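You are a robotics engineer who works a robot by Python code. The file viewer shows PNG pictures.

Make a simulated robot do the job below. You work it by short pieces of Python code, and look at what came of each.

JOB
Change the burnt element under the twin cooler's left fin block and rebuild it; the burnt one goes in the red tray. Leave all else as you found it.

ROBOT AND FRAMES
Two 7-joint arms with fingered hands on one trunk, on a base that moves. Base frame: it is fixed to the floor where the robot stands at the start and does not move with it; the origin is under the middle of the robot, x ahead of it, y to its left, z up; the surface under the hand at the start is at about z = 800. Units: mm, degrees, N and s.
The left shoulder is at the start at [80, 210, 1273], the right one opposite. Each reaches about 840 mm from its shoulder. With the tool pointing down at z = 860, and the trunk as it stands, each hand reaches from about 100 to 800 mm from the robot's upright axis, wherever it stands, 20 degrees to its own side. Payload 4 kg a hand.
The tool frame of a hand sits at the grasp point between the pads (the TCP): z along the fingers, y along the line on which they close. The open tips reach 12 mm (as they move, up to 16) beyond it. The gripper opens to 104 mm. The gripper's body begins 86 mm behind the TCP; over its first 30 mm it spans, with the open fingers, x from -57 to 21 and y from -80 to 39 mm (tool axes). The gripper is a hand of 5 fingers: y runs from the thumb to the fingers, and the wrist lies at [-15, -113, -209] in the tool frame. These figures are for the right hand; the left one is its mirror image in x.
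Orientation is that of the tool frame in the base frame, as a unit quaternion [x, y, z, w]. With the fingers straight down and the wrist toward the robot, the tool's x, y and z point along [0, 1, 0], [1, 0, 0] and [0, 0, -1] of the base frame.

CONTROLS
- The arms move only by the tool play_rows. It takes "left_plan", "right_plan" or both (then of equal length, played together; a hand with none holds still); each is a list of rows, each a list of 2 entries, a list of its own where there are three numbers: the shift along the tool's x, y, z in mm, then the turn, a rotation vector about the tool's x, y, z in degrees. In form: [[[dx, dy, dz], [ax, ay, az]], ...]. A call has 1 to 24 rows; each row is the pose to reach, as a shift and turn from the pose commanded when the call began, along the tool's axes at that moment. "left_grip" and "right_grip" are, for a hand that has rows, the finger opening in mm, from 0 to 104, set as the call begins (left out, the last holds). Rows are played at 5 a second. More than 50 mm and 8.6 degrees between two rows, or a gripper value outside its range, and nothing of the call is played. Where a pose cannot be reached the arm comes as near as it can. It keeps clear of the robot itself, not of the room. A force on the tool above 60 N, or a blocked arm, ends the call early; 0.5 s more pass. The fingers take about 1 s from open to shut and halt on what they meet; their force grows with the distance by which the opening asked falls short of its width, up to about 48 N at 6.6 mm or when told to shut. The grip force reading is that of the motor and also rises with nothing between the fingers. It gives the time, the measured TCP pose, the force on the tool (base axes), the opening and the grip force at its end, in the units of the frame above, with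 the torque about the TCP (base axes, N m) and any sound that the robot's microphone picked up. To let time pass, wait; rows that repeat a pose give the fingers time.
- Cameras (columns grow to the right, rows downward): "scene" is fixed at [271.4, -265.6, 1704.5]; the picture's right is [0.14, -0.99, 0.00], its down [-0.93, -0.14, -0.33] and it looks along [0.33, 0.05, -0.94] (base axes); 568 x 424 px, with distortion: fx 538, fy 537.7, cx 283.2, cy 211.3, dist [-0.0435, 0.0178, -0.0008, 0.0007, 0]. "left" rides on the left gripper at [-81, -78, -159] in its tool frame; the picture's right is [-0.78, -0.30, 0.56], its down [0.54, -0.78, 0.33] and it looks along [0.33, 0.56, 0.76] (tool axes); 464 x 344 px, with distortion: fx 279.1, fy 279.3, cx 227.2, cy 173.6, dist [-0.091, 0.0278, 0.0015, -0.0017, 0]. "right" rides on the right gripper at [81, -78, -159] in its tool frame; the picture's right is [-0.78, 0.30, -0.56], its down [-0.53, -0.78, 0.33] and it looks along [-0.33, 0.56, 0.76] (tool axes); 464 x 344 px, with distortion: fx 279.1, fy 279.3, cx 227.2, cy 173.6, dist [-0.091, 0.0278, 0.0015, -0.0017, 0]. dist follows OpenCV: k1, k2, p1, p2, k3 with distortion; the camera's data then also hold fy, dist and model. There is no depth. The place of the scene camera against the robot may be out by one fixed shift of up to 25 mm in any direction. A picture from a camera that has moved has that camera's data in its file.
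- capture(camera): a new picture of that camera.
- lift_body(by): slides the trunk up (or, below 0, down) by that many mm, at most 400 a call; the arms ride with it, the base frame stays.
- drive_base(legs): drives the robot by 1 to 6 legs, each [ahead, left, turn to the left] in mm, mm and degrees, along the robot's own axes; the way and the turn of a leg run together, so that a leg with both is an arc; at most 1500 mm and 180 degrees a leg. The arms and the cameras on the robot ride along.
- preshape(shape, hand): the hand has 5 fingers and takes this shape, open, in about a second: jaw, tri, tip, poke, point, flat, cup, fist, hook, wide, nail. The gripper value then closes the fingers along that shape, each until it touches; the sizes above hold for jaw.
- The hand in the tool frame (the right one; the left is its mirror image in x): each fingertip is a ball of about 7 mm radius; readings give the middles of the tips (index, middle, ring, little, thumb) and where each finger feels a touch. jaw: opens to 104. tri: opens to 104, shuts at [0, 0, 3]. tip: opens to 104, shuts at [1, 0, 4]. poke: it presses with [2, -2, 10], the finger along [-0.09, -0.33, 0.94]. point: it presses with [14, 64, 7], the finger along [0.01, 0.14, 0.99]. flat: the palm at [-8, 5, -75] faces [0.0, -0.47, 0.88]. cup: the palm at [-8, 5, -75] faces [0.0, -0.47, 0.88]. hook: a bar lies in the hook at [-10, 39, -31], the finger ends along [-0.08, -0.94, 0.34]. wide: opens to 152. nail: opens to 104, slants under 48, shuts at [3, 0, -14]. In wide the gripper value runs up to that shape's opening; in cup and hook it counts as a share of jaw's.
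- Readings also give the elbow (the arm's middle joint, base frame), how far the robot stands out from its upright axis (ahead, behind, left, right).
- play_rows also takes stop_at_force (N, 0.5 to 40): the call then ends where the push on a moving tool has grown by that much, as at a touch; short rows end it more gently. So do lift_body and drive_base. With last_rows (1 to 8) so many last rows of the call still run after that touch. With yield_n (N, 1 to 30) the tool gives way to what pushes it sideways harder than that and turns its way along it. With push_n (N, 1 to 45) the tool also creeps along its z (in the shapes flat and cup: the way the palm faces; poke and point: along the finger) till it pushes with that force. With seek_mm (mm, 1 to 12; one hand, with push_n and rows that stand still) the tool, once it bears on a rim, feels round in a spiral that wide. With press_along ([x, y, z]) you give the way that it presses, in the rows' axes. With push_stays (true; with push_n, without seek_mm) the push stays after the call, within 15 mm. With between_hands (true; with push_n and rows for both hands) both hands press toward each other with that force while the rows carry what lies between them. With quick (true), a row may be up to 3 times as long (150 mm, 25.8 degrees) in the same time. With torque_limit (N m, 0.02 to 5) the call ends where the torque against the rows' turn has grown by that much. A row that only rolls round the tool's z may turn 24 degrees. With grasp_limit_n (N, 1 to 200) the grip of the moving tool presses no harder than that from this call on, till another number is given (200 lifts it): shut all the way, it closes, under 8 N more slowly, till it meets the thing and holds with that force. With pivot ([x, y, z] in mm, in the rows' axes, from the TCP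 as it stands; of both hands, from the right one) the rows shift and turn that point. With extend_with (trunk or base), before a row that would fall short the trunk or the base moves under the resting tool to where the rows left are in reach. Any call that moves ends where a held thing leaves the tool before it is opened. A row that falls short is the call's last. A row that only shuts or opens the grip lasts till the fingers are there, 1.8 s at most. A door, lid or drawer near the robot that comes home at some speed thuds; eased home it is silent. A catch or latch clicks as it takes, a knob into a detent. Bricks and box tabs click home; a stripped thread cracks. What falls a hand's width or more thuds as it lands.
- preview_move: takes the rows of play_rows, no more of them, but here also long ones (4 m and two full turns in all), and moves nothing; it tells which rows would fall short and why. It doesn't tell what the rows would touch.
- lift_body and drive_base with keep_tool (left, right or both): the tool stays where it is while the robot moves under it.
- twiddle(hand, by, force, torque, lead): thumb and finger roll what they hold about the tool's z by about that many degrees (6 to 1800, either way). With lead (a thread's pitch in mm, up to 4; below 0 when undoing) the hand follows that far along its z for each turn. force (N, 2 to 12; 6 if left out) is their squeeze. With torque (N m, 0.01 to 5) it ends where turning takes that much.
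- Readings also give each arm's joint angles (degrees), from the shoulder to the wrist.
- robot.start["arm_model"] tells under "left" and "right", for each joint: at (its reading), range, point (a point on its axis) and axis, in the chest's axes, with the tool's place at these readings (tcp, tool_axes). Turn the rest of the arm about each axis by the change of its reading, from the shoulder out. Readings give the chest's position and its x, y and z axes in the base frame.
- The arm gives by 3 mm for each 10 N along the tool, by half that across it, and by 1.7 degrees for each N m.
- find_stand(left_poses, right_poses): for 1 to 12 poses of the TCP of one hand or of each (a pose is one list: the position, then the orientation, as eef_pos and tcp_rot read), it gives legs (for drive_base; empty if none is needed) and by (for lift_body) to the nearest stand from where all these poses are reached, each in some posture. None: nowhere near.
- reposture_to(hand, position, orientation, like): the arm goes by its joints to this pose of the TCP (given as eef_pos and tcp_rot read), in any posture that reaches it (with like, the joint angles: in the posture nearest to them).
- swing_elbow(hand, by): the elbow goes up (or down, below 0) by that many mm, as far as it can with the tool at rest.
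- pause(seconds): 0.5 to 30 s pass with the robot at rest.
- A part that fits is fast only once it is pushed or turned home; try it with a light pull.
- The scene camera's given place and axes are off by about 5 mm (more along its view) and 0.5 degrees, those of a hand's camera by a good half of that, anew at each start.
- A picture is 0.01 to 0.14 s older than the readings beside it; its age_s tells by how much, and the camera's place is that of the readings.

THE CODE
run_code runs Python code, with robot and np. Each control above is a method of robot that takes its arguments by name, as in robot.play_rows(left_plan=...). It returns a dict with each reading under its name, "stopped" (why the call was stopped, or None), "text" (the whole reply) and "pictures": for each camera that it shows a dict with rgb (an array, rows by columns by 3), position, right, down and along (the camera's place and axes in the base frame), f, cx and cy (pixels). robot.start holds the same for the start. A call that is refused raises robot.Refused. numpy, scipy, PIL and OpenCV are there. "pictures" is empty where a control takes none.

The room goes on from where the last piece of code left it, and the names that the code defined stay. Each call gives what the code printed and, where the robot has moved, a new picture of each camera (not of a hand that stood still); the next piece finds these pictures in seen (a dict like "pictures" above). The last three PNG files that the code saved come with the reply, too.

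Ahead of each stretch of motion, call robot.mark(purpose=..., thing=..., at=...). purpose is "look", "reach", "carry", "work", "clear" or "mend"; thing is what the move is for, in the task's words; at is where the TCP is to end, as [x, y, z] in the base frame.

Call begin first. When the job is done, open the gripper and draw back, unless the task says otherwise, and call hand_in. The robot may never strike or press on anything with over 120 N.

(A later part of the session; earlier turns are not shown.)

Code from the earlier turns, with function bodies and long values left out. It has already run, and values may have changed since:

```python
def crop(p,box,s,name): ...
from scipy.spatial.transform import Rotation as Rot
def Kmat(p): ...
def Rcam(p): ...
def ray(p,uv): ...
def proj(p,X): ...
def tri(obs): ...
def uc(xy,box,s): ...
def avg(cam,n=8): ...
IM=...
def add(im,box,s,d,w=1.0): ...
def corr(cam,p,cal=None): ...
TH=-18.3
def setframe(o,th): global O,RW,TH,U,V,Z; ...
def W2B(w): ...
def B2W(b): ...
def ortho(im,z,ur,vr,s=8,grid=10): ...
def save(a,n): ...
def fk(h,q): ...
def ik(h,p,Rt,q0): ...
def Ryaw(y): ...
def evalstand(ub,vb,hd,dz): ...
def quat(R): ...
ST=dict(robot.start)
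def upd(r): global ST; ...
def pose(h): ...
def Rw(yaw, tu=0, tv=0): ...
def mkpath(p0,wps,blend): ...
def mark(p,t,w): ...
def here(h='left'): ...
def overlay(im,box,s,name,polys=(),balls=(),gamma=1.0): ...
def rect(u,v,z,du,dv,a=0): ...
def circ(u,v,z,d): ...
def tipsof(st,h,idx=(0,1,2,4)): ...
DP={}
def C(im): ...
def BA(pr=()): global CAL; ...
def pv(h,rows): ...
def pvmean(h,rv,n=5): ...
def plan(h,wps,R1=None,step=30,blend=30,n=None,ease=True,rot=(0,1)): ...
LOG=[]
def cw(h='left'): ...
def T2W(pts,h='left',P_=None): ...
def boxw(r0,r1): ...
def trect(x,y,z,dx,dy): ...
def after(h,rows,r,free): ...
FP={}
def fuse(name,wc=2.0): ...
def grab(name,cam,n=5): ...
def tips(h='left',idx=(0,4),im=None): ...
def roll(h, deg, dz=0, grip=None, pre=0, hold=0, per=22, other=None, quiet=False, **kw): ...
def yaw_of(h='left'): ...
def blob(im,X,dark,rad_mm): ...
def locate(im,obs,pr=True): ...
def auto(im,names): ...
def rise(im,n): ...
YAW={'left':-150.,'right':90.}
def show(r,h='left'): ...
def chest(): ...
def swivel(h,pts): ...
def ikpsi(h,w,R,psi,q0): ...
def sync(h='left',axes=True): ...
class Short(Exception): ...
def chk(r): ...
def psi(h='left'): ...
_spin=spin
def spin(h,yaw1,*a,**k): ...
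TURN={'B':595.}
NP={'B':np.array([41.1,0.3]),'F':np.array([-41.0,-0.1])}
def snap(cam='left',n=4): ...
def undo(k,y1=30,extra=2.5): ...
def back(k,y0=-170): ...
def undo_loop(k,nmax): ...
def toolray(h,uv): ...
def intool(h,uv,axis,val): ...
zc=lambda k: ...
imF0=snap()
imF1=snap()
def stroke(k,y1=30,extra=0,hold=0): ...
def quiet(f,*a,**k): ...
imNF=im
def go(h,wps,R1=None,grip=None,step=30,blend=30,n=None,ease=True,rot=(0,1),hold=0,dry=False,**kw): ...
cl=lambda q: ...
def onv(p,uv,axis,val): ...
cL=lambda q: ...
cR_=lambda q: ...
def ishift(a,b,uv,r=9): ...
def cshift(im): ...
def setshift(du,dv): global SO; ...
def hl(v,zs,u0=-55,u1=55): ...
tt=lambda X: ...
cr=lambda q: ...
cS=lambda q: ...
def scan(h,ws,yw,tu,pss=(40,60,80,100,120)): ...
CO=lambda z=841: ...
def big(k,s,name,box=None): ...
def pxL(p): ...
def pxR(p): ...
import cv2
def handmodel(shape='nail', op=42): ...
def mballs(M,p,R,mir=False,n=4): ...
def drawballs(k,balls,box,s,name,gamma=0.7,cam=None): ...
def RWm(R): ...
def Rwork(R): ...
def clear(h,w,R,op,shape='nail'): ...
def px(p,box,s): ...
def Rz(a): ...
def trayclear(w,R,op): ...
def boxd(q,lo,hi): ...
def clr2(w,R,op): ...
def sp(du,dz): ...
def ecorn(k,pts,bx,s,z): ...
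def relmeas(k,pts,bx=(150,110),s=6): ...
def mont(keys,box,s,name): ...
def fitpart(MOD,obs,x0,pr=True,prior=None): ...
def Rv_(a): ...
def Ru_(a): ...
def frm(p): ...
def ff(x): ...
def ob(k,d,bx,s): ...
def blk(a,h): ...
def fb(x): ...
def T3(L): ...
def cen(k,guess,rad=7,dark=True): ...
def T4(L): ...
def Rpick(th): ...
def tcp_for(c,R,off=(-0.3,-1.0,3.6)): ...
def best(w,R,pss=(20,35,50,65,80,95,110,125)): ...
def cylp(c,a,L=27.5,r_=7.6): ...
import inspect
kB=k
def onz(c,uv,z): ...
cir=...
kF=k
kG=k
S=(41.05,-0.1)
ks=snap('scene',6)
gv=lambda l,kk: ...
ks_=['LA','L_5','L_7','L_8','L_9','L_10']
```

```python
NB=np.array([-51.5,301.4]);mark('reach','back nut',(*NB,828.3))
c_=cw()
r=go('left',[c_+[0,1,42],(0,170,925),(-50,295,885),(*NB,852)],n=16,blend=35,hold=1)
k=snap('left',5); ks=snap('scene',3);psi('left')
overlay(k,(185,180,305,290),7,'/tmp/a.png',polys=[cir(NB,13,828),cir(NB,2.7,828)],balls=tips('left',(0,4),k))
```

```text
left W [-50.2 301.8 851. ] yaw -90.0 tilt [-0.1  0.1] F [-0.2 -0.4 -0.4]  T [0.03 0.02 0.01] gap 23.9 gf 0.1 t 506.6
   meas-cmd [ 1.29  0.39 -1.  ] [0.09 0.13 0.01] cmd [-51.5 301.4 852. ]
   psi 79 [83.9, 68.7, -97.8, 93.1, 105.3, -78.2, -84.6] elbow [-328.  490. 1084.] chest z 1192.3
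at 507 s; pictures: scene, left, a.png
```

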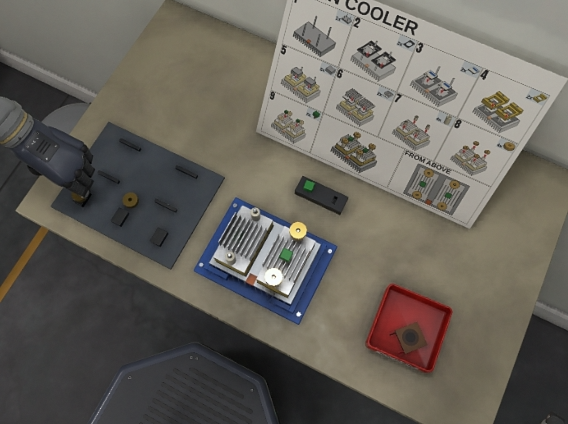

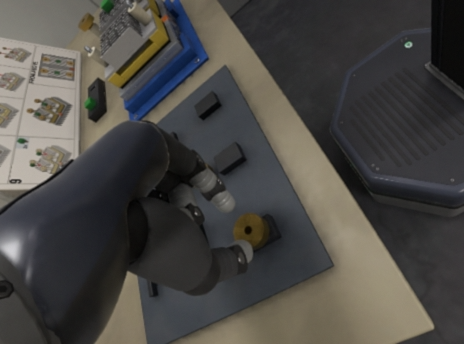

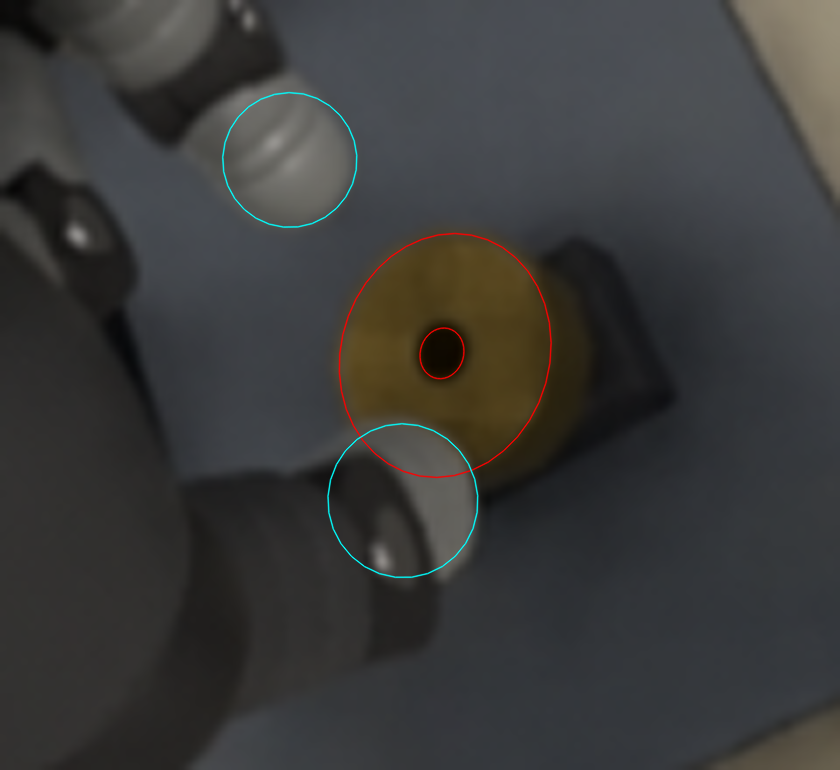

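```python
kM=k
w=np.array([-51.7,301.2,828.6])
r=go('left',[w],n=5,grip=36)
kN=snap('left',2)
r=go('left',[w],n=1,grip=12,hold=4,grasp_limit_n=5)
k=snap('left',4)
print(ST['left_fingertips'])
mont(['L_9',kN,k],(180,180,300,290),4,'/tmp/a.png')
uv=cen(k,(231,226),5);print(uv,[intool('left',uv,1,y).round(1).tolist() for y in(-1,-0.5,0)])
```

```text
left W [-51.1 301.9 829.5] yaw -90.0 tilt [0. 0.] F [ 0.7  0.2 -0.6]  T [ 0.02  0.01 -0.01] gap 36.1 gf 0.1 t 508.0
   meas-cmd [0.61 0.71 0.9 ] [-0.   -0.    0.01] cmd [-51.7 301.2 828.6]
left W [-51.  301.8 829.4] yaw -90.0 tilt [-0.1  0.1] F [-0.7 -0.2 -0.2] Fm [ 0.2 -0.1  0. ] T [ 0.   -0.01 -0.02] gap 21.6 gf 5.4 t 509.6
   | left_touch: [[0.2, 11.2, 3.7], -, -, -, [-0.3, -13.3, 3.0]]
   meas-cmd [0.73 0.65 0.8 ] [0.09 0.13 0.01] cmd [-51.7 301.2 828.6]
[[-0.2, 16.5, 4.6], [7.6, -2.5, -57.0], [24.5, -5.7, -63.2], [36.0, -6.4, -69.1], [-0.2, -19.4, 3.1]]
[230.41578633 224.79589396] [[-0.8, -1.0, -1.1], [-0.3, -0.5, -0.1], [0.2, 0.0, 0.9]]
at 510 s; pictures: scene, left, a.png
```

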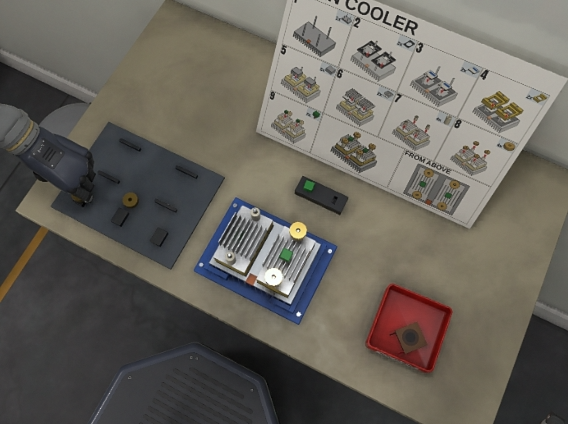

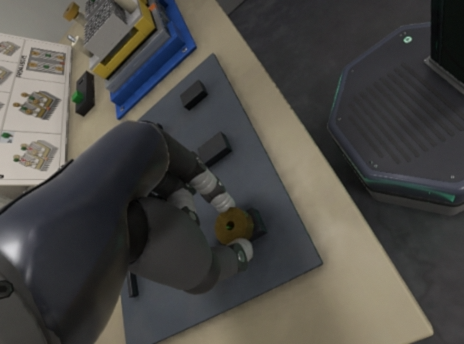

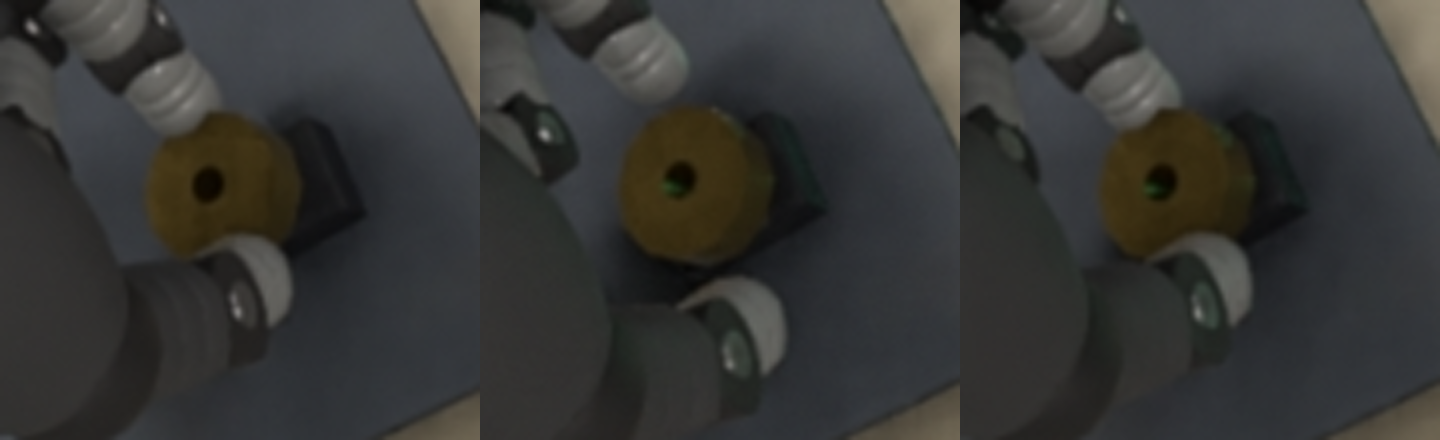

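```python
kO=k
w=np.array([41.7,0.2,919.5]);mark('carry','back nut',(41.7,0.2,909))
c_=cw()
r=go('left',[c_+[0,0,40],(-10,170,925),(40,15,934),w],R1=Rw(30),n=24,blend=35,rot=(0.08,0.95))
k=snap('left',5); ks=snap('scene',4);psi('left')
print(auto(k,['scrFL','scrBL','scrFR','scrBR','nutFR','nutBR','orange']))
overlay(k,(185,180,305,290),7,'/tmp/a.png',polys=[cir(S,13,920.5),cir(S,2.7,920.5),cir(S,2.5,901),cir(S,7.5,889.5),cir(S,7.5,863.5)],gamma=0.8)
overlay(ks,(225,180,285,240),14,'/tmp/b.png',polys=[cir(S,13,920.5),cir(S,2.7,920.5),cir(S,7.5,889.5)],gamma=0.8)
```

```text
left W [ 43.   -0.7 918.2] yaw 30.0 tilt [-0.  -0.1] F [-0.4 -0.3 -0.9]  T [0.   0.   0.02] gap 20.1 gf 5.7 t 514.9
   | left_touch: [[0.1, 12.2, 3.2], -, -, -, [-0.1, -13.3, 3.5]]
   meas-cmd [ 1.31 -0.89 -1.3 ] [-0.11  0.04  0.01] cmd [ 41.7   0.2 919.5]
   psi 71 [4.3, 69.6, -84.8, 95.0, 35.1, -111.9, 109.3] elbow [ -57.  254. 1085.] chest z 1194.4
2 features
L_170 located TCP [ 41.81  -1.61 921.56] shift [-0.47 -0.67  2.72] res [-1.8 -0.6  0.4  0.3]
[ 41.80881751  -1.60652157 921.55975544]
at 515 s; pictures: scene, left, a.png, b.png
```

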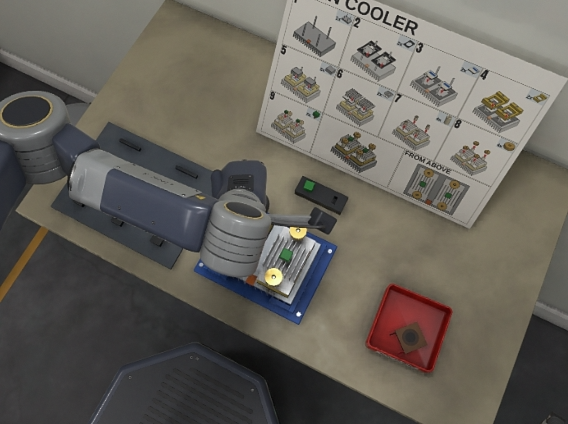

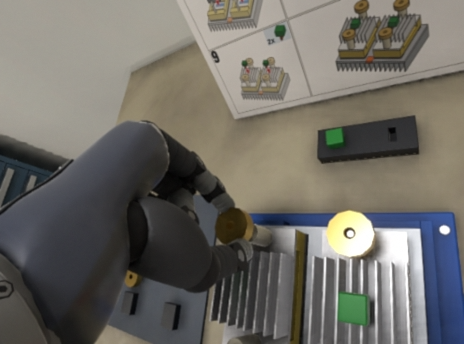

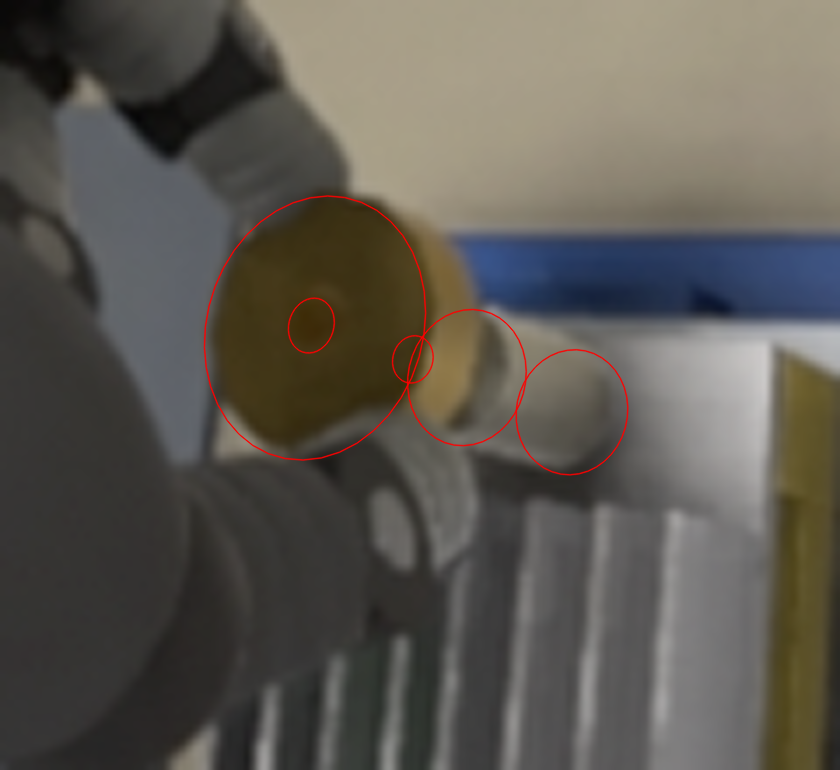

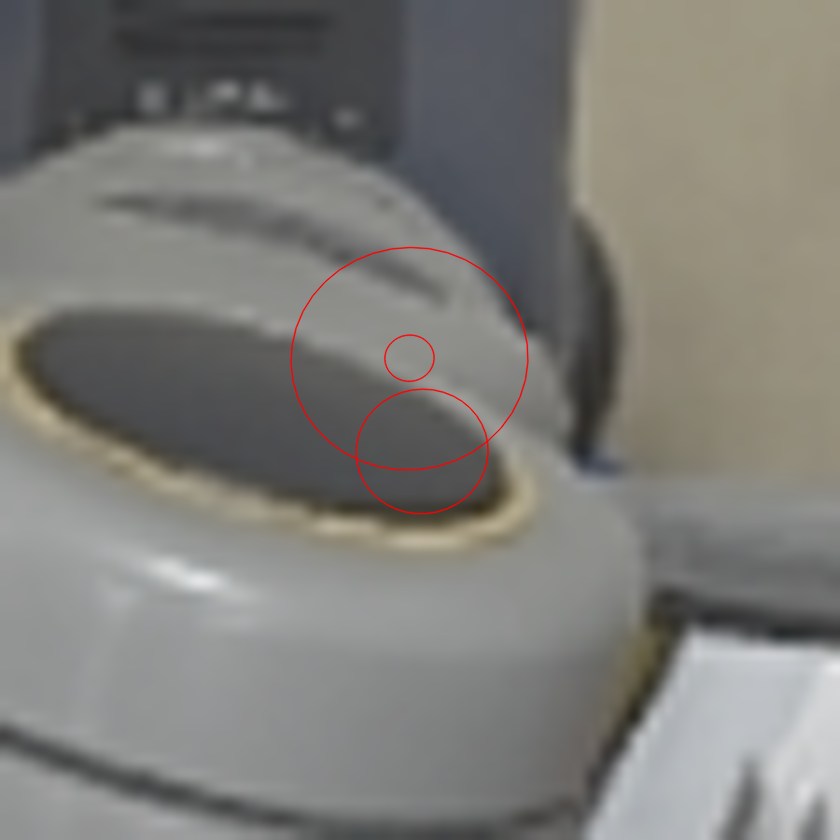

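```python
kP=k
from scipy.optimize import least_squares
def relloc(kref,kcur,feats,half=11,rot=False):
    # feats: (pixel in ref, z) ; returns the current TCP in the frame of the reference picture
    A=C(kref);B=C(kcur);ga=cv2.GaussianBlur(A['rgb'].astype(np.float32).mean(2),(0,0),0.7);gb=cv2.GaussianBlur(B['rgb'].astype(np.float32).mean(2),(0,0),0.7)
    obs=[]
    for uv,z in feats:
        X=onz(A,uv,z);g=np.arange(-half,half+1)
        pb=proj(B,X)[0]
        xx,yy=np.meshgrid(g+round(pb[0]),g+round(pb[1]))
        if xx.min()<5 or yy.min()<5 or xx.max()>458 or yy.max()>338: continue
        P=np.array([onz(B,(x,y),z) for x,y in zip(xx.ravel(),yy.ravel())]);q=proj(A,P).reshape(*xx.shape,2).astype(np.float32)
        T=cv2.remap(ga,q[...,0],q[...,1],cv2.INTER_CUBIC)
        Wn=gb[yy.min()-5:yy.max()+6,xx.min()-5:xx.max()+6]
        m=cv2.matchTemplate(Wn,T,cv2.TM_CCOEFF_NORMED);j,i=np.unravel_index(m.argmax(),m.shape)
        if not(0<i<10 and 0<j<10) or m.max()<0.75: continue
        dx=i-5+0.5*(m[j,i-1]-m[j,i+1])/(m[j,i-1]-2*m[j,i]+m[j,i+1]);dy=j-5+0.5*(m[j-1,i]-m[j+1,i])/(m[j-1,i]-2*m[j,i]+m[j+1,i])
        obs.append((X,pb+np.array([dx,dy])))
    def res(t):
        return np.concatenate([proj(B,X-t)[0]-o for X,o in obs])
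    s=least_squares(res,np.zeros(3),loss='soft_l1',f_scale=0.3)
    print(len(obs),'feats res',np.round(s.fun,1))
    return B2W(FP[kcur][0]+s.x)
overlay('L_8',(0,0,464,344),2,'/tmp/a.png');overlay(kP,(0,0,464,344),2,'/tmp/b.png')
mont(['L_7','L_8',kP],(205,200,265,255),8,'/tmp/c.png')
```

```text
at 515 s; pictures: a.png, b.png, c.png
```

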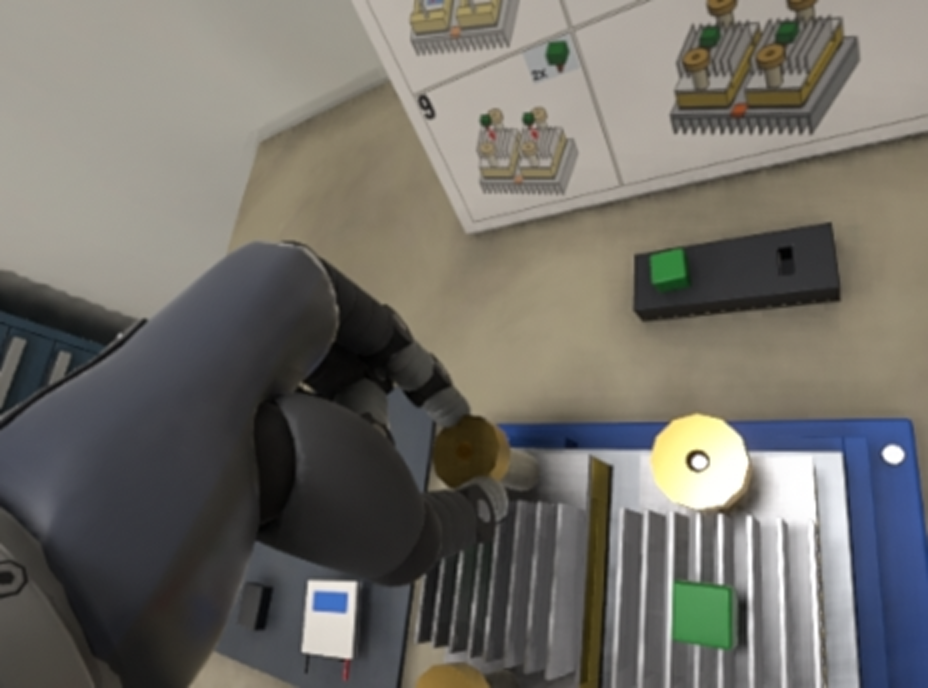

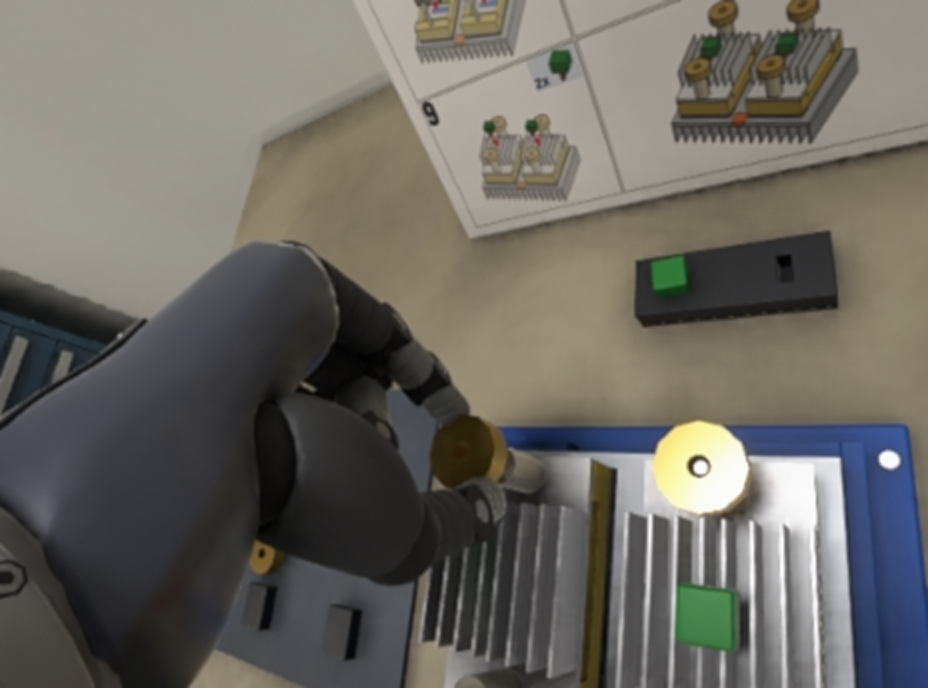

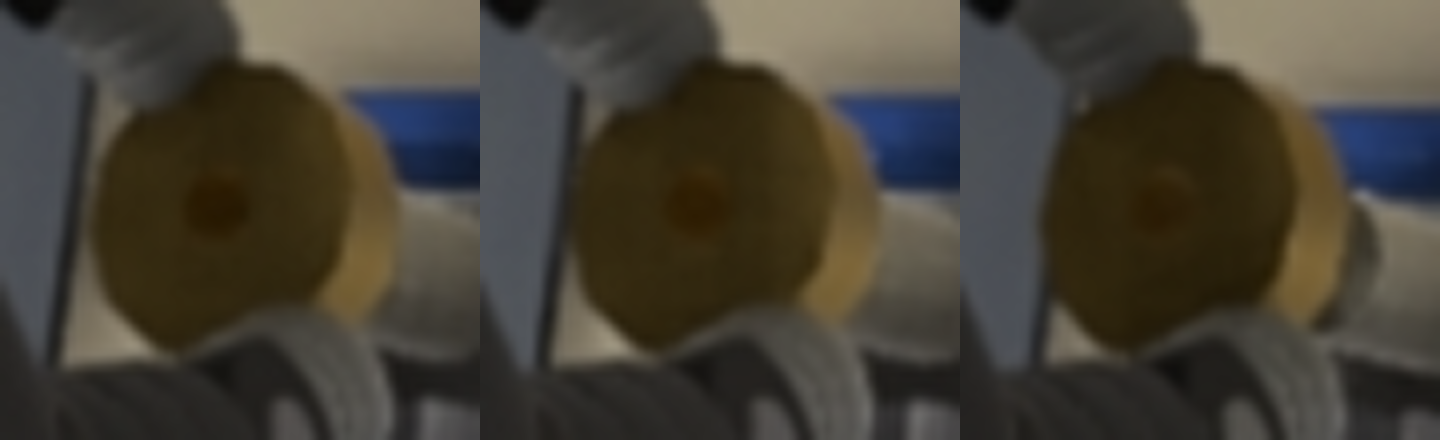

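```python
FE30B=[((349,230),903.4),((352,307),898),((446,227),808),((334,135),828),((393,130),817),((320,157),802),((234,116),801),((128,303),812),((412,231),830)]
for ref in('L_7','L_8','L_5','L_3'):
    A=C(ref);fe=[(proj(A,onz(C('L_8'),uv,z))[0],z) for uv,z in FE30B]
    w_=relloc(ref,kP,fe);print(ref,B2W(FP[ref][0]).round(2),w_.round(2),(w_-B2W(FP[ref][0])).round(2))
print(cw(),B2W(FP[kP][0]))
for key,g in(('L_8',(218,205)),(kP,(202,206))):
    uv=px(g,(205,200),8);print([intool('left',uv,1,y).round(1).tolist() for y in(-0.8,-0.4,0)])
```

```text
9 feats res [ 0.   0.2 -1.5 -0.9  0.8 -0.3  0.1  0.2  0.3 -0.1  0.2  0.  -0.1  0.3 -0.1  1.6 -0.2 -0. ]
L_7 [ 41.19  -0.15 910.56] [ 42.1   -1.02 915.11] [ 0.91 -0.87  4.54]
9 feats res [-0.1  0.2 -1.4 -0.1  0.7 -0.3  0.1  0.1  0.4 -0.3  0.4 -0.   0.1  0.1  0.1  1.  -0.4  0. ]
L_8 [ 41.12  -0.24 913.15] [ 42.19  -0.37 915.2 ] [ 1.07 -0.13  2.05]
9 feats res [-0.2  0.3 -1.5 -0.6  0.7 -0.2  0.2  0.1  0.3 -0.   0.3 -0.1  0.   0.1 -0.   0.9 -0.2  0. ]
L_5 [ 41.     0.15 909.73] [ 42.06  -1.1  915.31] [ 1.06 -1.25  5.58]
9 feats res [ 0.   0.2 -1.4 -0.6  0.7 -0.2  0.1  0.2  0.3 -0.   0.3 -0.1 -0.1  0.2 -0.1  1.2 -0.3 -0. ]
L_3 [ 41.41   0.24 909.  ] [ 42.14  -1.11 915.07] [ 0.73 -1.34  6.07]
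[ 41.7   0.2 919.5] [ 42.27600091  -0.93266153 918.84117177]
[[-0.7, -0.8, 0.8], [-0.3, -0.4, 1.6], [0.1, 0.0, 2.5]]
[[0.0, -0.8, -0.6], [0.4, -0.4, 0.2], [0.8, 0.0, 1.0]]
at 515 s; pictures: none, as the robot has not moved
```

```python
def match(kref,kcur,Xs,half=10,thr=0.8):
    A=C(kref);B=C(kcur);ga=cv2.GaussianBlur(A['rgb'].astype(np.float32).mean(2),(0,0),0.7);gb=cv2.GaussianBlur(B['rgb'].astype(np.float32).mean(2),(0,0),0.7)
    obs=[]
    for X,nrm in Xs:
        g=np.arange(-half,half+1);pb=proj(B,X)[0]
        xx,yy=np.meshgrid(g+round(pb[0]),g+round(pb[1]))
        if xx.min()<5 or yy.min()<5 or xx.max()>458 or yy.max()>338: continue
        P=[]
        for x,y in zip(xx.ravel(),yy.ravel()):
            o,d=ray(B,(x,y));P.append(o+d*((X-o)@nrm)/(d@nrm))
        q=proj(A,np.array(P)).reshape(*xx.shape,2).astype(np.float32)
        T=cv2.remap(ga,q[...,0],q[...,1],cv2.INTER_CUBIC)
        Wn=gb[yy.min()-5:yy.max()+6,xx.min()-5:xx.max()+6]
        m=cv2.matchTemplate(Wn,T,cv2.TM_CCOEFF_NORMED);j,i=np.unravel_index(m.argmax(),m.shape)
        if not(0<i<10 and 0<j<10) or m.max()<thr: continue
        H=np.array([[m[j,i-1]-2*m[j,i]+m[j,i+1],(m[j+1,i+1]+m[j-1,i-1]-m[j+1,i-1]-m[j-1,i+1])/4],[0,m[j-1,i]-2*m[j,i]+m[j+1,i]]]);H[1,0]=H[0,1]
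        dd=-np.linalg.solve(H,[(m[j,i+1]-m[j,i-1])/2,(m[j+1,i]-m[j-1,i])/2])
        obs.append((X,pb+np.array([i-5,j-5])+dd))
    return obs
def fit6(kcur,obs,ws=0.15):
    B=C(kcur);p=FP[kcur][0]
    def res(t):
        Rr=Rot.from_rotvec(np.radians(t[3:])).as_matrix()
        return np.concatenate([proj(B,p+Rr.T@(X-p-t[:3]))[0]-o for X,o in obs]+[t[3:]*ws])
    s=least_squares(res,np.zeros(6),loss='soft_l1',f_scale=0.3)
    return B2W(p+s.x[:3]),s.x[3:],s.fun[:-3]
# sheet plane from scene + hand picture
a=[T3([(ks,sp,(0,0),1),('L_8',lp,(0,0),2)]) for sp,lp in(((257,132.5),(468,233)),((274.5,103.5),(428,106)),((315.5,115.5),(557,52)))]
print(a)
Pp=np.array([W2B(x[0]) for x in a]);nS=np.cross(Pp[1]-Pp[0],Pp[2]-Pp[0]);nS/=np.linalg.norm(nS);print(RW@nS)
def onpl(c,uv,X,n):
    o,d=ray(c,uv);return o+d*((X-o)@n)/(d@n)
A=C('L_8')
X30B=[(onz(A,uv,z),Z) for uv,z in [((349,230),903.4),((446,227),808),((334,135),828),((393,130),817),((414,116),817),((320,157),802),((128,303),812),((428,224),830),((131,70),800),((341,296),898),((363,319),898),((300,232),860)]]
X30B+=[(onpl(A,uv,Pp[0],nS),nS) for uv in((234,116),(214,53),(278,26),(262,80),(345,45),(385,45),(311,92),(228,20),(420,22),(368,58))]
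for ref in('L_8','L_7','L_5'):
    if ref!='L_8':
        w_,rt,e=fit6(ref,match('L_8',ref,X30B));print(ref,B2W(FP[ref][0]).round(2),'->',w_.round(2),rt.round(2),np.abs(e).mean().round(2))
w_,rt,e=fit6(kP,match('L_8',kP,X30B));print(B2W(FP[kP][0]).round(2),'->',w_.round(2),rt.round(2),e.round(1))
```

```text
[(array([202.9,  87.1, 809.2]), [[-0.2, 0.1], [0.1, -0.2]]), (array([228.1,  61.7, 894.9]), [[0.4, -0.2], [-0.4, 0.6]]), (array([245.1,  -8.2, 883.4]), [[0.3, -0.0], [-0.4, 0.3]])]
[ 0.94402976  0.26246381 -0.19980127]
L_7 [ 41.19  -0.15 910.56] -> [ 41.41   0.61 910.53] [-0.   -0.03 -0.06] 0.1
L_5 [ 41.     0.15 909.73] -> [ 41.26   0.86 909.44] [0.06 0.01 0.03] 0.13
[ 42.28  -0.93 918.84] -> [ 42.11  -0.09 915.3 ] [-0.27  0.04 -0.02] [ 0.4  0.2  0.2 -0.2  0.1  0.1  0.2  0.1  0.1  0.1  0.2  0.1 -0.6  0.9 -0.2 -0.  -0.4 -0.1 -0.4 -0.8 -0.7 -0.1 -0.1  0.7 -0.2  0.1  0.3  0.2  0.2  0.1  0.1 -0.1  0.  -0.1 -0.  -0.2 -0.1 -0.2  0.6
  0.3 -0.1 -0.3 -0.1 -0.3]
at 515 s; pictures: none, as the robot has not moved
```

```python
for kk in('L_8','L_7',kP):
    p,R=FP[kk];print(kk,(R.T@(C(kk)['position']-p)).round(2),B2W(C(kk)['position']).round(2))
```

```text
L_8 [ -80.68  -77.65 -157.22] [  14.14 -108.79 1070.45]
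L_7 [ -80.81  -77.9  -157.13] [  14.2  -109.03 1067.75]
L_170 [ -81.03  -78.39 -159.93] [  14.99 -110.1  1078.93]
at 515 s; pictures: none, as the robot has not moved
```

```python
DP.pop(kP,None);print('L_8' in DP,'L_7' in DP)
w_,rt,e=fit6(kP,match('L_8',kP,X30B));print(B2W(FP[kP][0]).round(2),'->',w_.round(2),rt.round(2),np.abs(e).mean().round(2))
def rel_tcp(kk): 
    p,R=FP[kk];return B2W(p)
# nut centre in work coordinates, as seen in the reference and now
for key,g,tcp in(('L_8',(218,205),B2W(FP['L_8'][0])),(kP,(202,206),w_)):
    uv=px(g,(205,200),8);t=intool('left',uv,1,-0.55);print(key,t.round(2),(tcp+RW@FP[key][1]@t).round(2))
for ref,g in(('L_7',(217,206)),):
    w7,_,_=fit6(ref,match('L_8',ref,X30B));t=intool('left',px(g,(205,200),8),1,-0.55);print(ref,(w7+RW@FP[ref][1]@t).round(2))
overlay(kP,(185,180,305,290),7,'/tmp/a.png',polys=[cir(S,13,919.3),cir(S,2.7,919.3),cir(S,2.5,901),cir(S,7.5,889.5),cir(S,7.5,863.5)],gamma=0.8)
```

```text
False True
[ 42.28  -0.93 918.84] -> [ 41.82  -0.62 918.14] [-0.24  0.03 -0.12] 0.24
L_8 [-0.48 -0.55  1.32] [ 40.88  -0.93 911.83]
L_170 [ 0.27 -0.55 -0.11] [ 41.21  -0.66 918.25]
L_7 [ 41.09   0.05 909.15]
at 515 s; pictures: a.png
```

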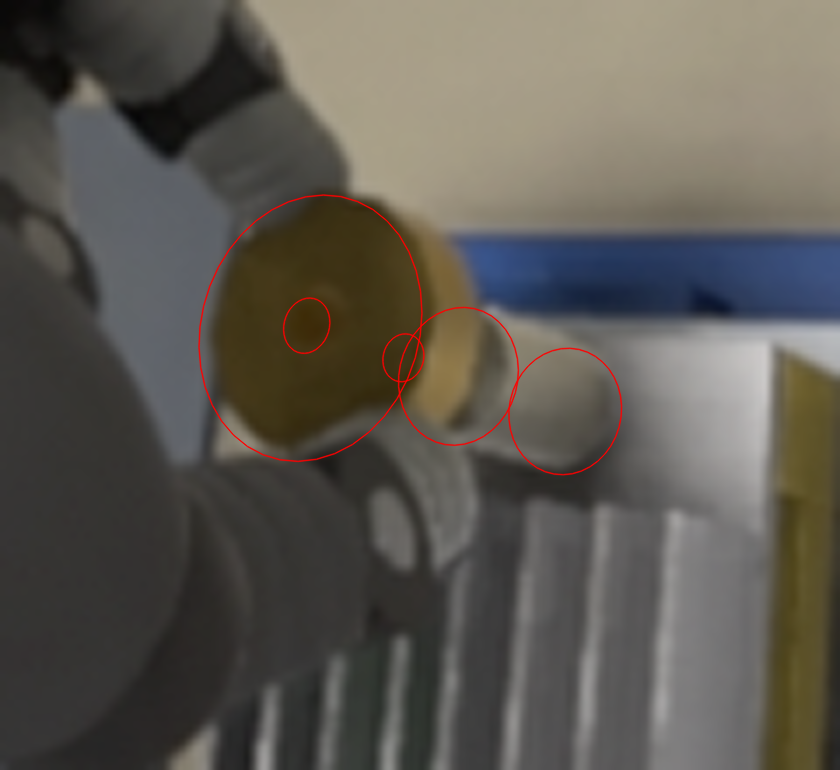

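```python
print(YAW)
for deg in(180,200,220):
    n=int(np.ceil(deg/20));t=robot.preview_move(left_plan=[[[0,0,10],[0,0,deg*(i+1)/n]] for i in range(n)])['text'];print(deg,t[:300])
print(ST["left joints allow a turn about the tool's z of"], ST['left_elbow'])
for l in LOG:
    t=float(gv(l,'time_s'))
    if 75<t<118 : print(t,gv(l,'left_joint angles'),gv(l,'left_elbow'))
print([ (j['range']) for j in robot.start['arm_model']['left']['joints']] if 'joints' in robot.start['arm_model']['left'] else robot.start['arm_model']['left'])
```

```text
{'left': np.float64(30.0), 'right': np.float64(0.0)}
180 every row is in reach
left fingertips at the last pose, as now bent (base frame): [[544.0, -179.0, 905.0], [565.0, -183.0, 966.0], [571.0, -199.0, 973.0], [574.0, -210.0, 978.0], [579.0, -172.0, 906.0]]
200 every row is in reach
left fingertips at the last pose, as now bent (base frame): [[544.0, -173.0, 905.0], [563.0, -184.0, 966.0], [562.0, -201.0, 973.0], [561.0, -212.0, 978.0], [579.0, -178.0, 906.0]]
220 every row is in reach
left fingertips at the last pose, as now bent (base frame): [[546.0, -167.0, 905.0], [560.0, -184.0, 966.0], [553.0, -200.0, 973.0], [549.0, -210.0, 978.0], [577.0, -184.0, 906.0]]
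[260.0, -70.0] [548.4, 97.0, 1085.3]
77.3  [4.5, 83.0, -96.2, 51.2, 122.2, -95.9, -114.3]  [565.1, 92.9, 1166.6]
79.0  [4.3, 82.9, -96.1, 51.0, 122.2, -96.0, -114.3]  [564.6, 92.4, 1162.6]
82.0  [6.2, 88.9, -106.4, 99.2, 52.0, -90.5, 117.9]  [570.6, 101.2, 1197.8]
85.8  [4.5, 82.4, -94.9, 50.8, 121.3, -96.6, -114.4]  [563.6, 92.6, 1160.5]
87.2  [4.4, 82.4, -95.0, 50.9, 121.2, -96.5, -114.1]  [563.6, 92.6, 1160.5]
90.3  [3.2, 87.3, -104.1, 95.1, 54.9, -97.0, 124.4]  [568.3, 85.9, 1187.3]
94.3  [0.8, 83.0, -95.3, 47.4, 119.5, -101.5, -122.3]  [562.4, 72.2, 1160.6]
95.8  [0.4, 82.9, -95.4, 47.0, 119.4, -101.8, -122.5]  [562.6, 71.4, 1165.1]
98.8  [2.3, 89.9, -106.6, 95.2, 57.4, -94.8, 126.0]  [565.0, 82.4, 1202.9]
102.7  [0.8, 82.9, -96.2, 47.3, 120.0, -101.1, -122.9]  [561.4, 71.5, 1165.0]
104.2  [0.7, 83.0, -96.2, 47.1, 119.9, -101.2, -122.7]  [561.4, 71.5, 1165.0]
107.2  [3.0, 88.2, -104.9, 95.2, 55.9, -96.2, 124.9]  [567.0, 85.6, 1194.3]
111.2  [0.3, 82.5, -95.3, 46.6, 119.1, -101.8, -122.8]  [561.9, 71.0, 1163.0]
112.3  [0.3, 82.5, -95.3, 46.6, 119.1, -101.8, -122.7]  [561.9, 71.0, 1163.0]
115.5  [2.7, 88.9, -104.9, 95.0, 56.7, -96.1, 124.7]  [566.9, 81.2, 1195.1]
116.4  [2.8, 89.2, -104.5, 95.1, 57.0, -96.4, 124.5]  [567.1, 82.5, 1199.5]
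{'at': [-14.93, 46.79, -6.77, 84.43, -7.67, -96.02, 17.91], 'range': [[-107.0, 107.0], [-66.0, 124.0], [-147.0, 147.0], [2.0, 147.0], [-164.0, 164.0], [-115.0, 115.0], [-172.0, 172.0]], 'point': [[77.0, 210.6, 70.2], [77.2, 210.6, 0.2], [140.7, 193.7, -61.3], [276.4, 159.9, -219.2], [329.9, 133.8, -141.3], [470.7, 71.5, -7.5], [513.0, 71.4, -63.3]], 'axis': [[-0.0022, 0.0005, 1.0], [-0.2576, -0.9663, -0.0001], [-0.7058, 0.1881, 0.683], [-0.3336, -0.9388, -0.0862], [-0.6904, 0.3056, -0.6557], [-0.245, -0.9516, -0.1855], [-0.6045, 0.0003, 0.7966]], 'slides': [False, False, False, False, False, False, False], 'tcp': [584.9, 56.4, -216.3], 'tool_axes': [[0.0, 1.0, -0.0004], [1.0, 0.0, 0.0034], [0.0034, -0.0004, -1.0]]}
at 515 s; pictures: scene
```

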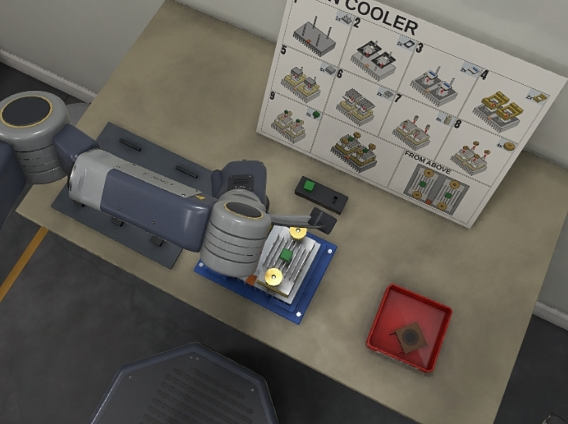

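```python
for ps in(71,85,95):
    out=[]
    qq=np.array(ST['left_joint angles'])
    for yw in range(30,-200,-25):
        q,e,m,j,el=ikpsi('left',np.array([41.,0,909]),Rw(yw),ps,qq);qq=q
        out.append((yw,round(m),j,round(e,3)))
    print(ps,out)
```

```text
71 [(30, 4, 6, np.float64(0.0)), (5, 19, 6, np.float64(0.0)), (-20, 37, 6, np.float64(0.0)), (-45, 43, 4, np.float64(0.0)), (-70, 51, 4, np.float64(0.0)), (-95, 48, 6, np.float64(0.0)), (-120, 33, 6, np.float64(0.0)), (-145, 18, 6, np.float64(0.0)), (-170, 5, 6, np.float64(0.0)), (-195, -5, 6, np.float64(0.0))]
85 [(30, 11, 6, np.float64(0.0)), (5, 26, 6, np.float64(0.0)), (-20, 40, 4, np.float64(0.0)), (-45, 43, 4, np.float64(0.0)), (-70, 46, 2, np.float64(0.0)), (-95, 45, 2, np.float64(0.0)), (-120, 41, 6, np.float64(0.0)), (-145, 24, 6, np.float64(0.0)), (-170, 10, 6, np.float64(0.0)), (-195, 0, 6, np.float64(0.0))]
95 [(30, 16, 6, np.float64(0.0)), (5, 31, 6, np.float64(0.0)), (-20, 38, 2, np.float64(0.0)), (-45, 38, 2, np.float64(0.0)), (-70, 38, 2, np.float64(0.0)), (-95, 38, 2, np.float64(0.0)), (-120, 38, 5, np.float64(0.0)), (-145, 28, 6, np.float64(0.0)), (-170, 13, 6, np.float64(0.0)), (-195, 3, 6, np.float64(0.0))]
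at 515 s; pictures: none, as the robot has not moved
```

```python
mark('carry','back nut',(41.7,0.2,909))
r=upd(robot.swing_elbow(hand='left',by=90));show(r);psi('left');sync('left')
k=snap('left',5)
w_,rt,e=fit6(k,match('L_8',k,X30B));print(B2W(FP[k][0]).round(2),'->',w_.round(2),rt.round(2),np.abs(e).mean().round(2))
mont(['L_8',kP,k],(205,200,265,255),8,'/tmp/c.png')
print((w_+RW@FP[k][1]@np.array([0.27,-0.55,-0.11])).round(2))
```

```text
left W [ 41.8  -1.9 918. ] yaw 30.0 tilt [0. 0.] F [ 0.  -0.4  0. ]  T [-0.01 -0.01  0.  ] gap 20.1 gf 4.9 t 515.9
   | left_touch: [[-0.4, 11.9, 3.7], -, -, -, [0.4, -13.8, 2.7]]
   psi 92 [3.9, 84.9, -98.4, 95.1, 52.4, -101.6, 120.6] elbow [ -37.  253. 1166.] chest z 1190.4
sync left [ 41.78   0.15 918.97] yaw 29.99 tilt [-0.07  0.12] vs tracked [ 0.08 -0.05 -0.53] vs meas [-0.07  2.08  0.97]
[ 42.09  -1.11 918.3 ] -> [ 42.46  -0.74 918.85] [-0.33 -0.08 -0.17] 0.24
[ 41.85  -0.78 918.96]
at 516 s; pictures: scene, c.png
```

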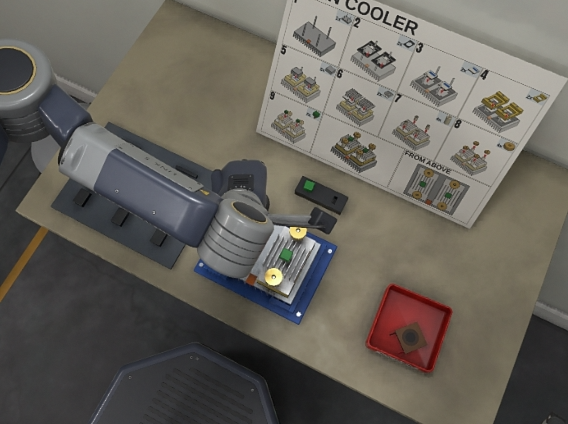

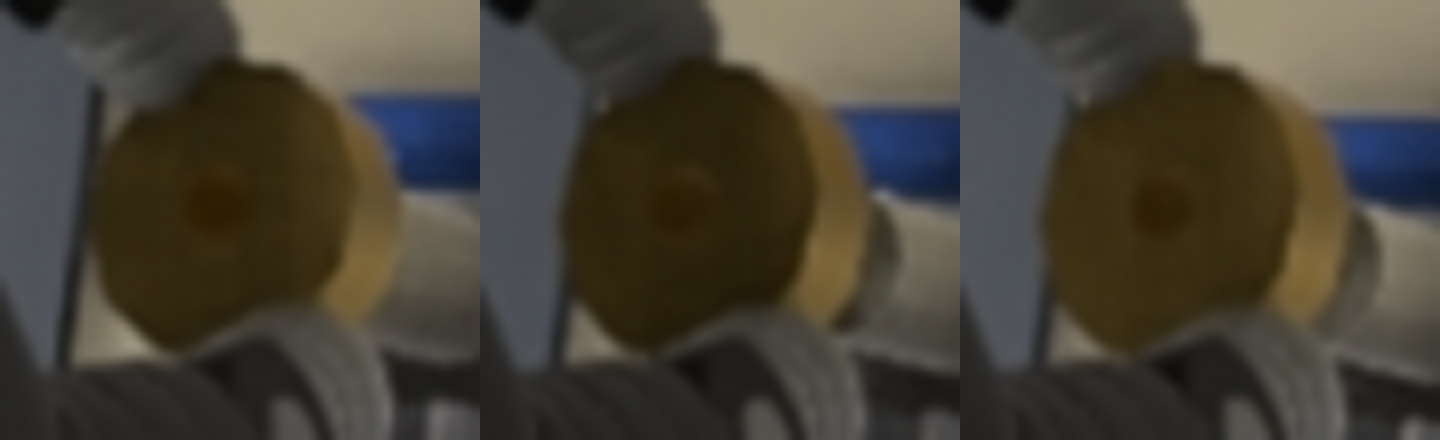

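```python
kQ=k
w0=cw();w1=w0+np.array([-0.7,0.6,-2.5]);w2=np.array([w1[0],w1[1],906.5])
r=go('left',[w1,w2],n=10,blend=1,ease=False,stop_at_force=2.5)
sync('left')
k=snap('left',5)
w_,rt,e=fit6(k,match('L_8',k,X30B));print(B2W(FP[k][0]).round(2),'->',w_.round(2),rt.round(2),np.abs(e).mean().round(2))
mont(['L_7',kQ,k],(205,200,275,255),7,'/tmp/c.png')
print((w_+RW@FP[k][1]@np.array([0.27,-0.55,-0.11])).round(2))
```

```text
left W [ 42.9  -0.6 907.6] yaw 30.0 tilt [-0.2 -0.2] F [-0.5 -0.2  0.1]  T [0.02 0.01 0.  ] gap 20.1 gf 5.3 t 518.7
   | left_touch: [[0.0, 12.4, 4.4], -, -, -, [-0.2, -13.1, 3.0]]
   | stopped in row 10 (left hand): the force on the tool changed by as much as was asked; the commanded pose now lies on the row's line, as far along as the tool got
   meas-cmd [ 1.81 -1.38 -0.  ] [-0.3   0.12  0.02] cmd [ 41.1   0.8 907.6]
sync left [ 41.15   0.77 907.97] yaw 30.0 tilt [-0.06  0.1 ] vs tracked [0.08 0.02 0.37] vs meas [-1.74  1.39  0.37]
[ 42.04  -0.2  907.95] -> [ 41.8    0.29 908.65] [-0.11  0.1  -0.16] 0.2
[ 41.19   0.25 908.76]
at 519 s; pictures: scene, left, c.png
```

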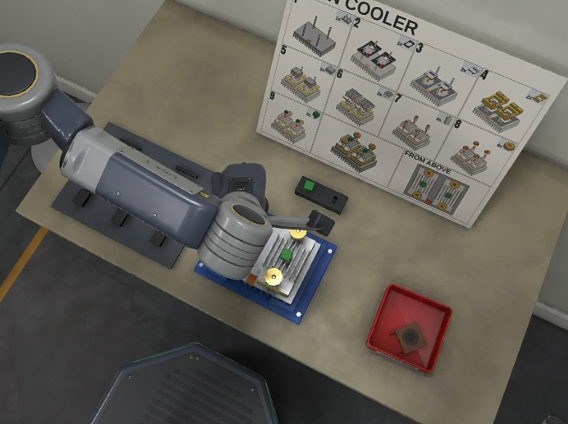

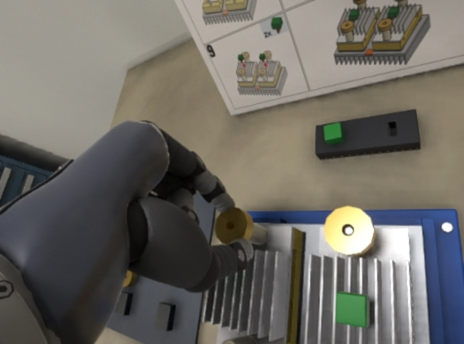

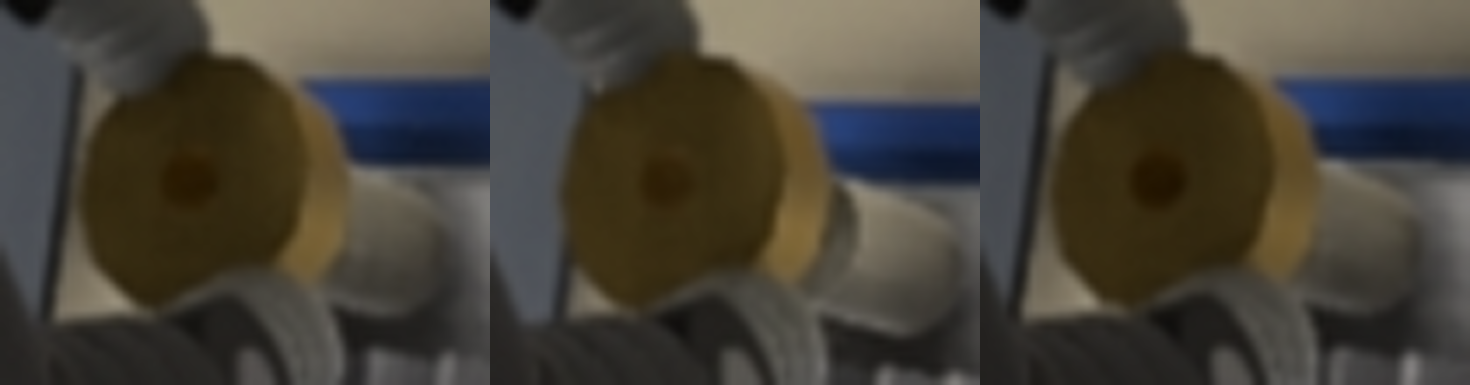

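```python
kR=k
mark('work','back nut',(41.1,0.3,904))
YAW['left']=30.0
r=spin('left',-170,(41.1,0.4,cw()[2]-0.5),push_n=2.5,hold=1)
sync('left')
k=snap('left',4)
print(auto(k,['scrFL','scrBL','scrFR','scrBR','nutFR','nutBR','orange']))
mont(['L_6',k],(190,190,290,270),7,'/tmp/c.png')
```

```text
left W [ 42.3   0.3 906.7] yaw -169.9 tilt [-0.4 -0. ] F [0.1 0.9 1.9]  T [-0.01  0.01  0.  ] gap 18.9 gf 4.9 t 521.4
   | left_touch: [[-1.5, 12.6, 4.5], -, -, -, [-0.2, -12.9, 2.6]]
   meas-cmd [ 1.15 -0.08  0.  ] [-0.12  0.36  0.05] cmd [ 41.1   0.4 906.7]
   psi 84 [0.4, 80.2, -87.7, 46.6, 112.8, -105.4, -120.9] elbow [ -39.  237. 1142.] chest z 1191.5
sync left [ 41.    -0.08 905.  ] yaw 190.02 tilt [-0.14 -0.02] vs tracked [-0.1  -0.48 -1.7 ] vs meas [-1.25 -0.4  -1.7 ]
3 features
L_174 located TCP [ 41.17   0.73 905.99] shift [-0.13  0.44 -0.1 ] res [ 0.  -0.6  0.  -0.2  0.   2.3]
[ 41.17019074   0.7262949  905.99170885]
at 521 s; pictures: scene, left, c.png
```

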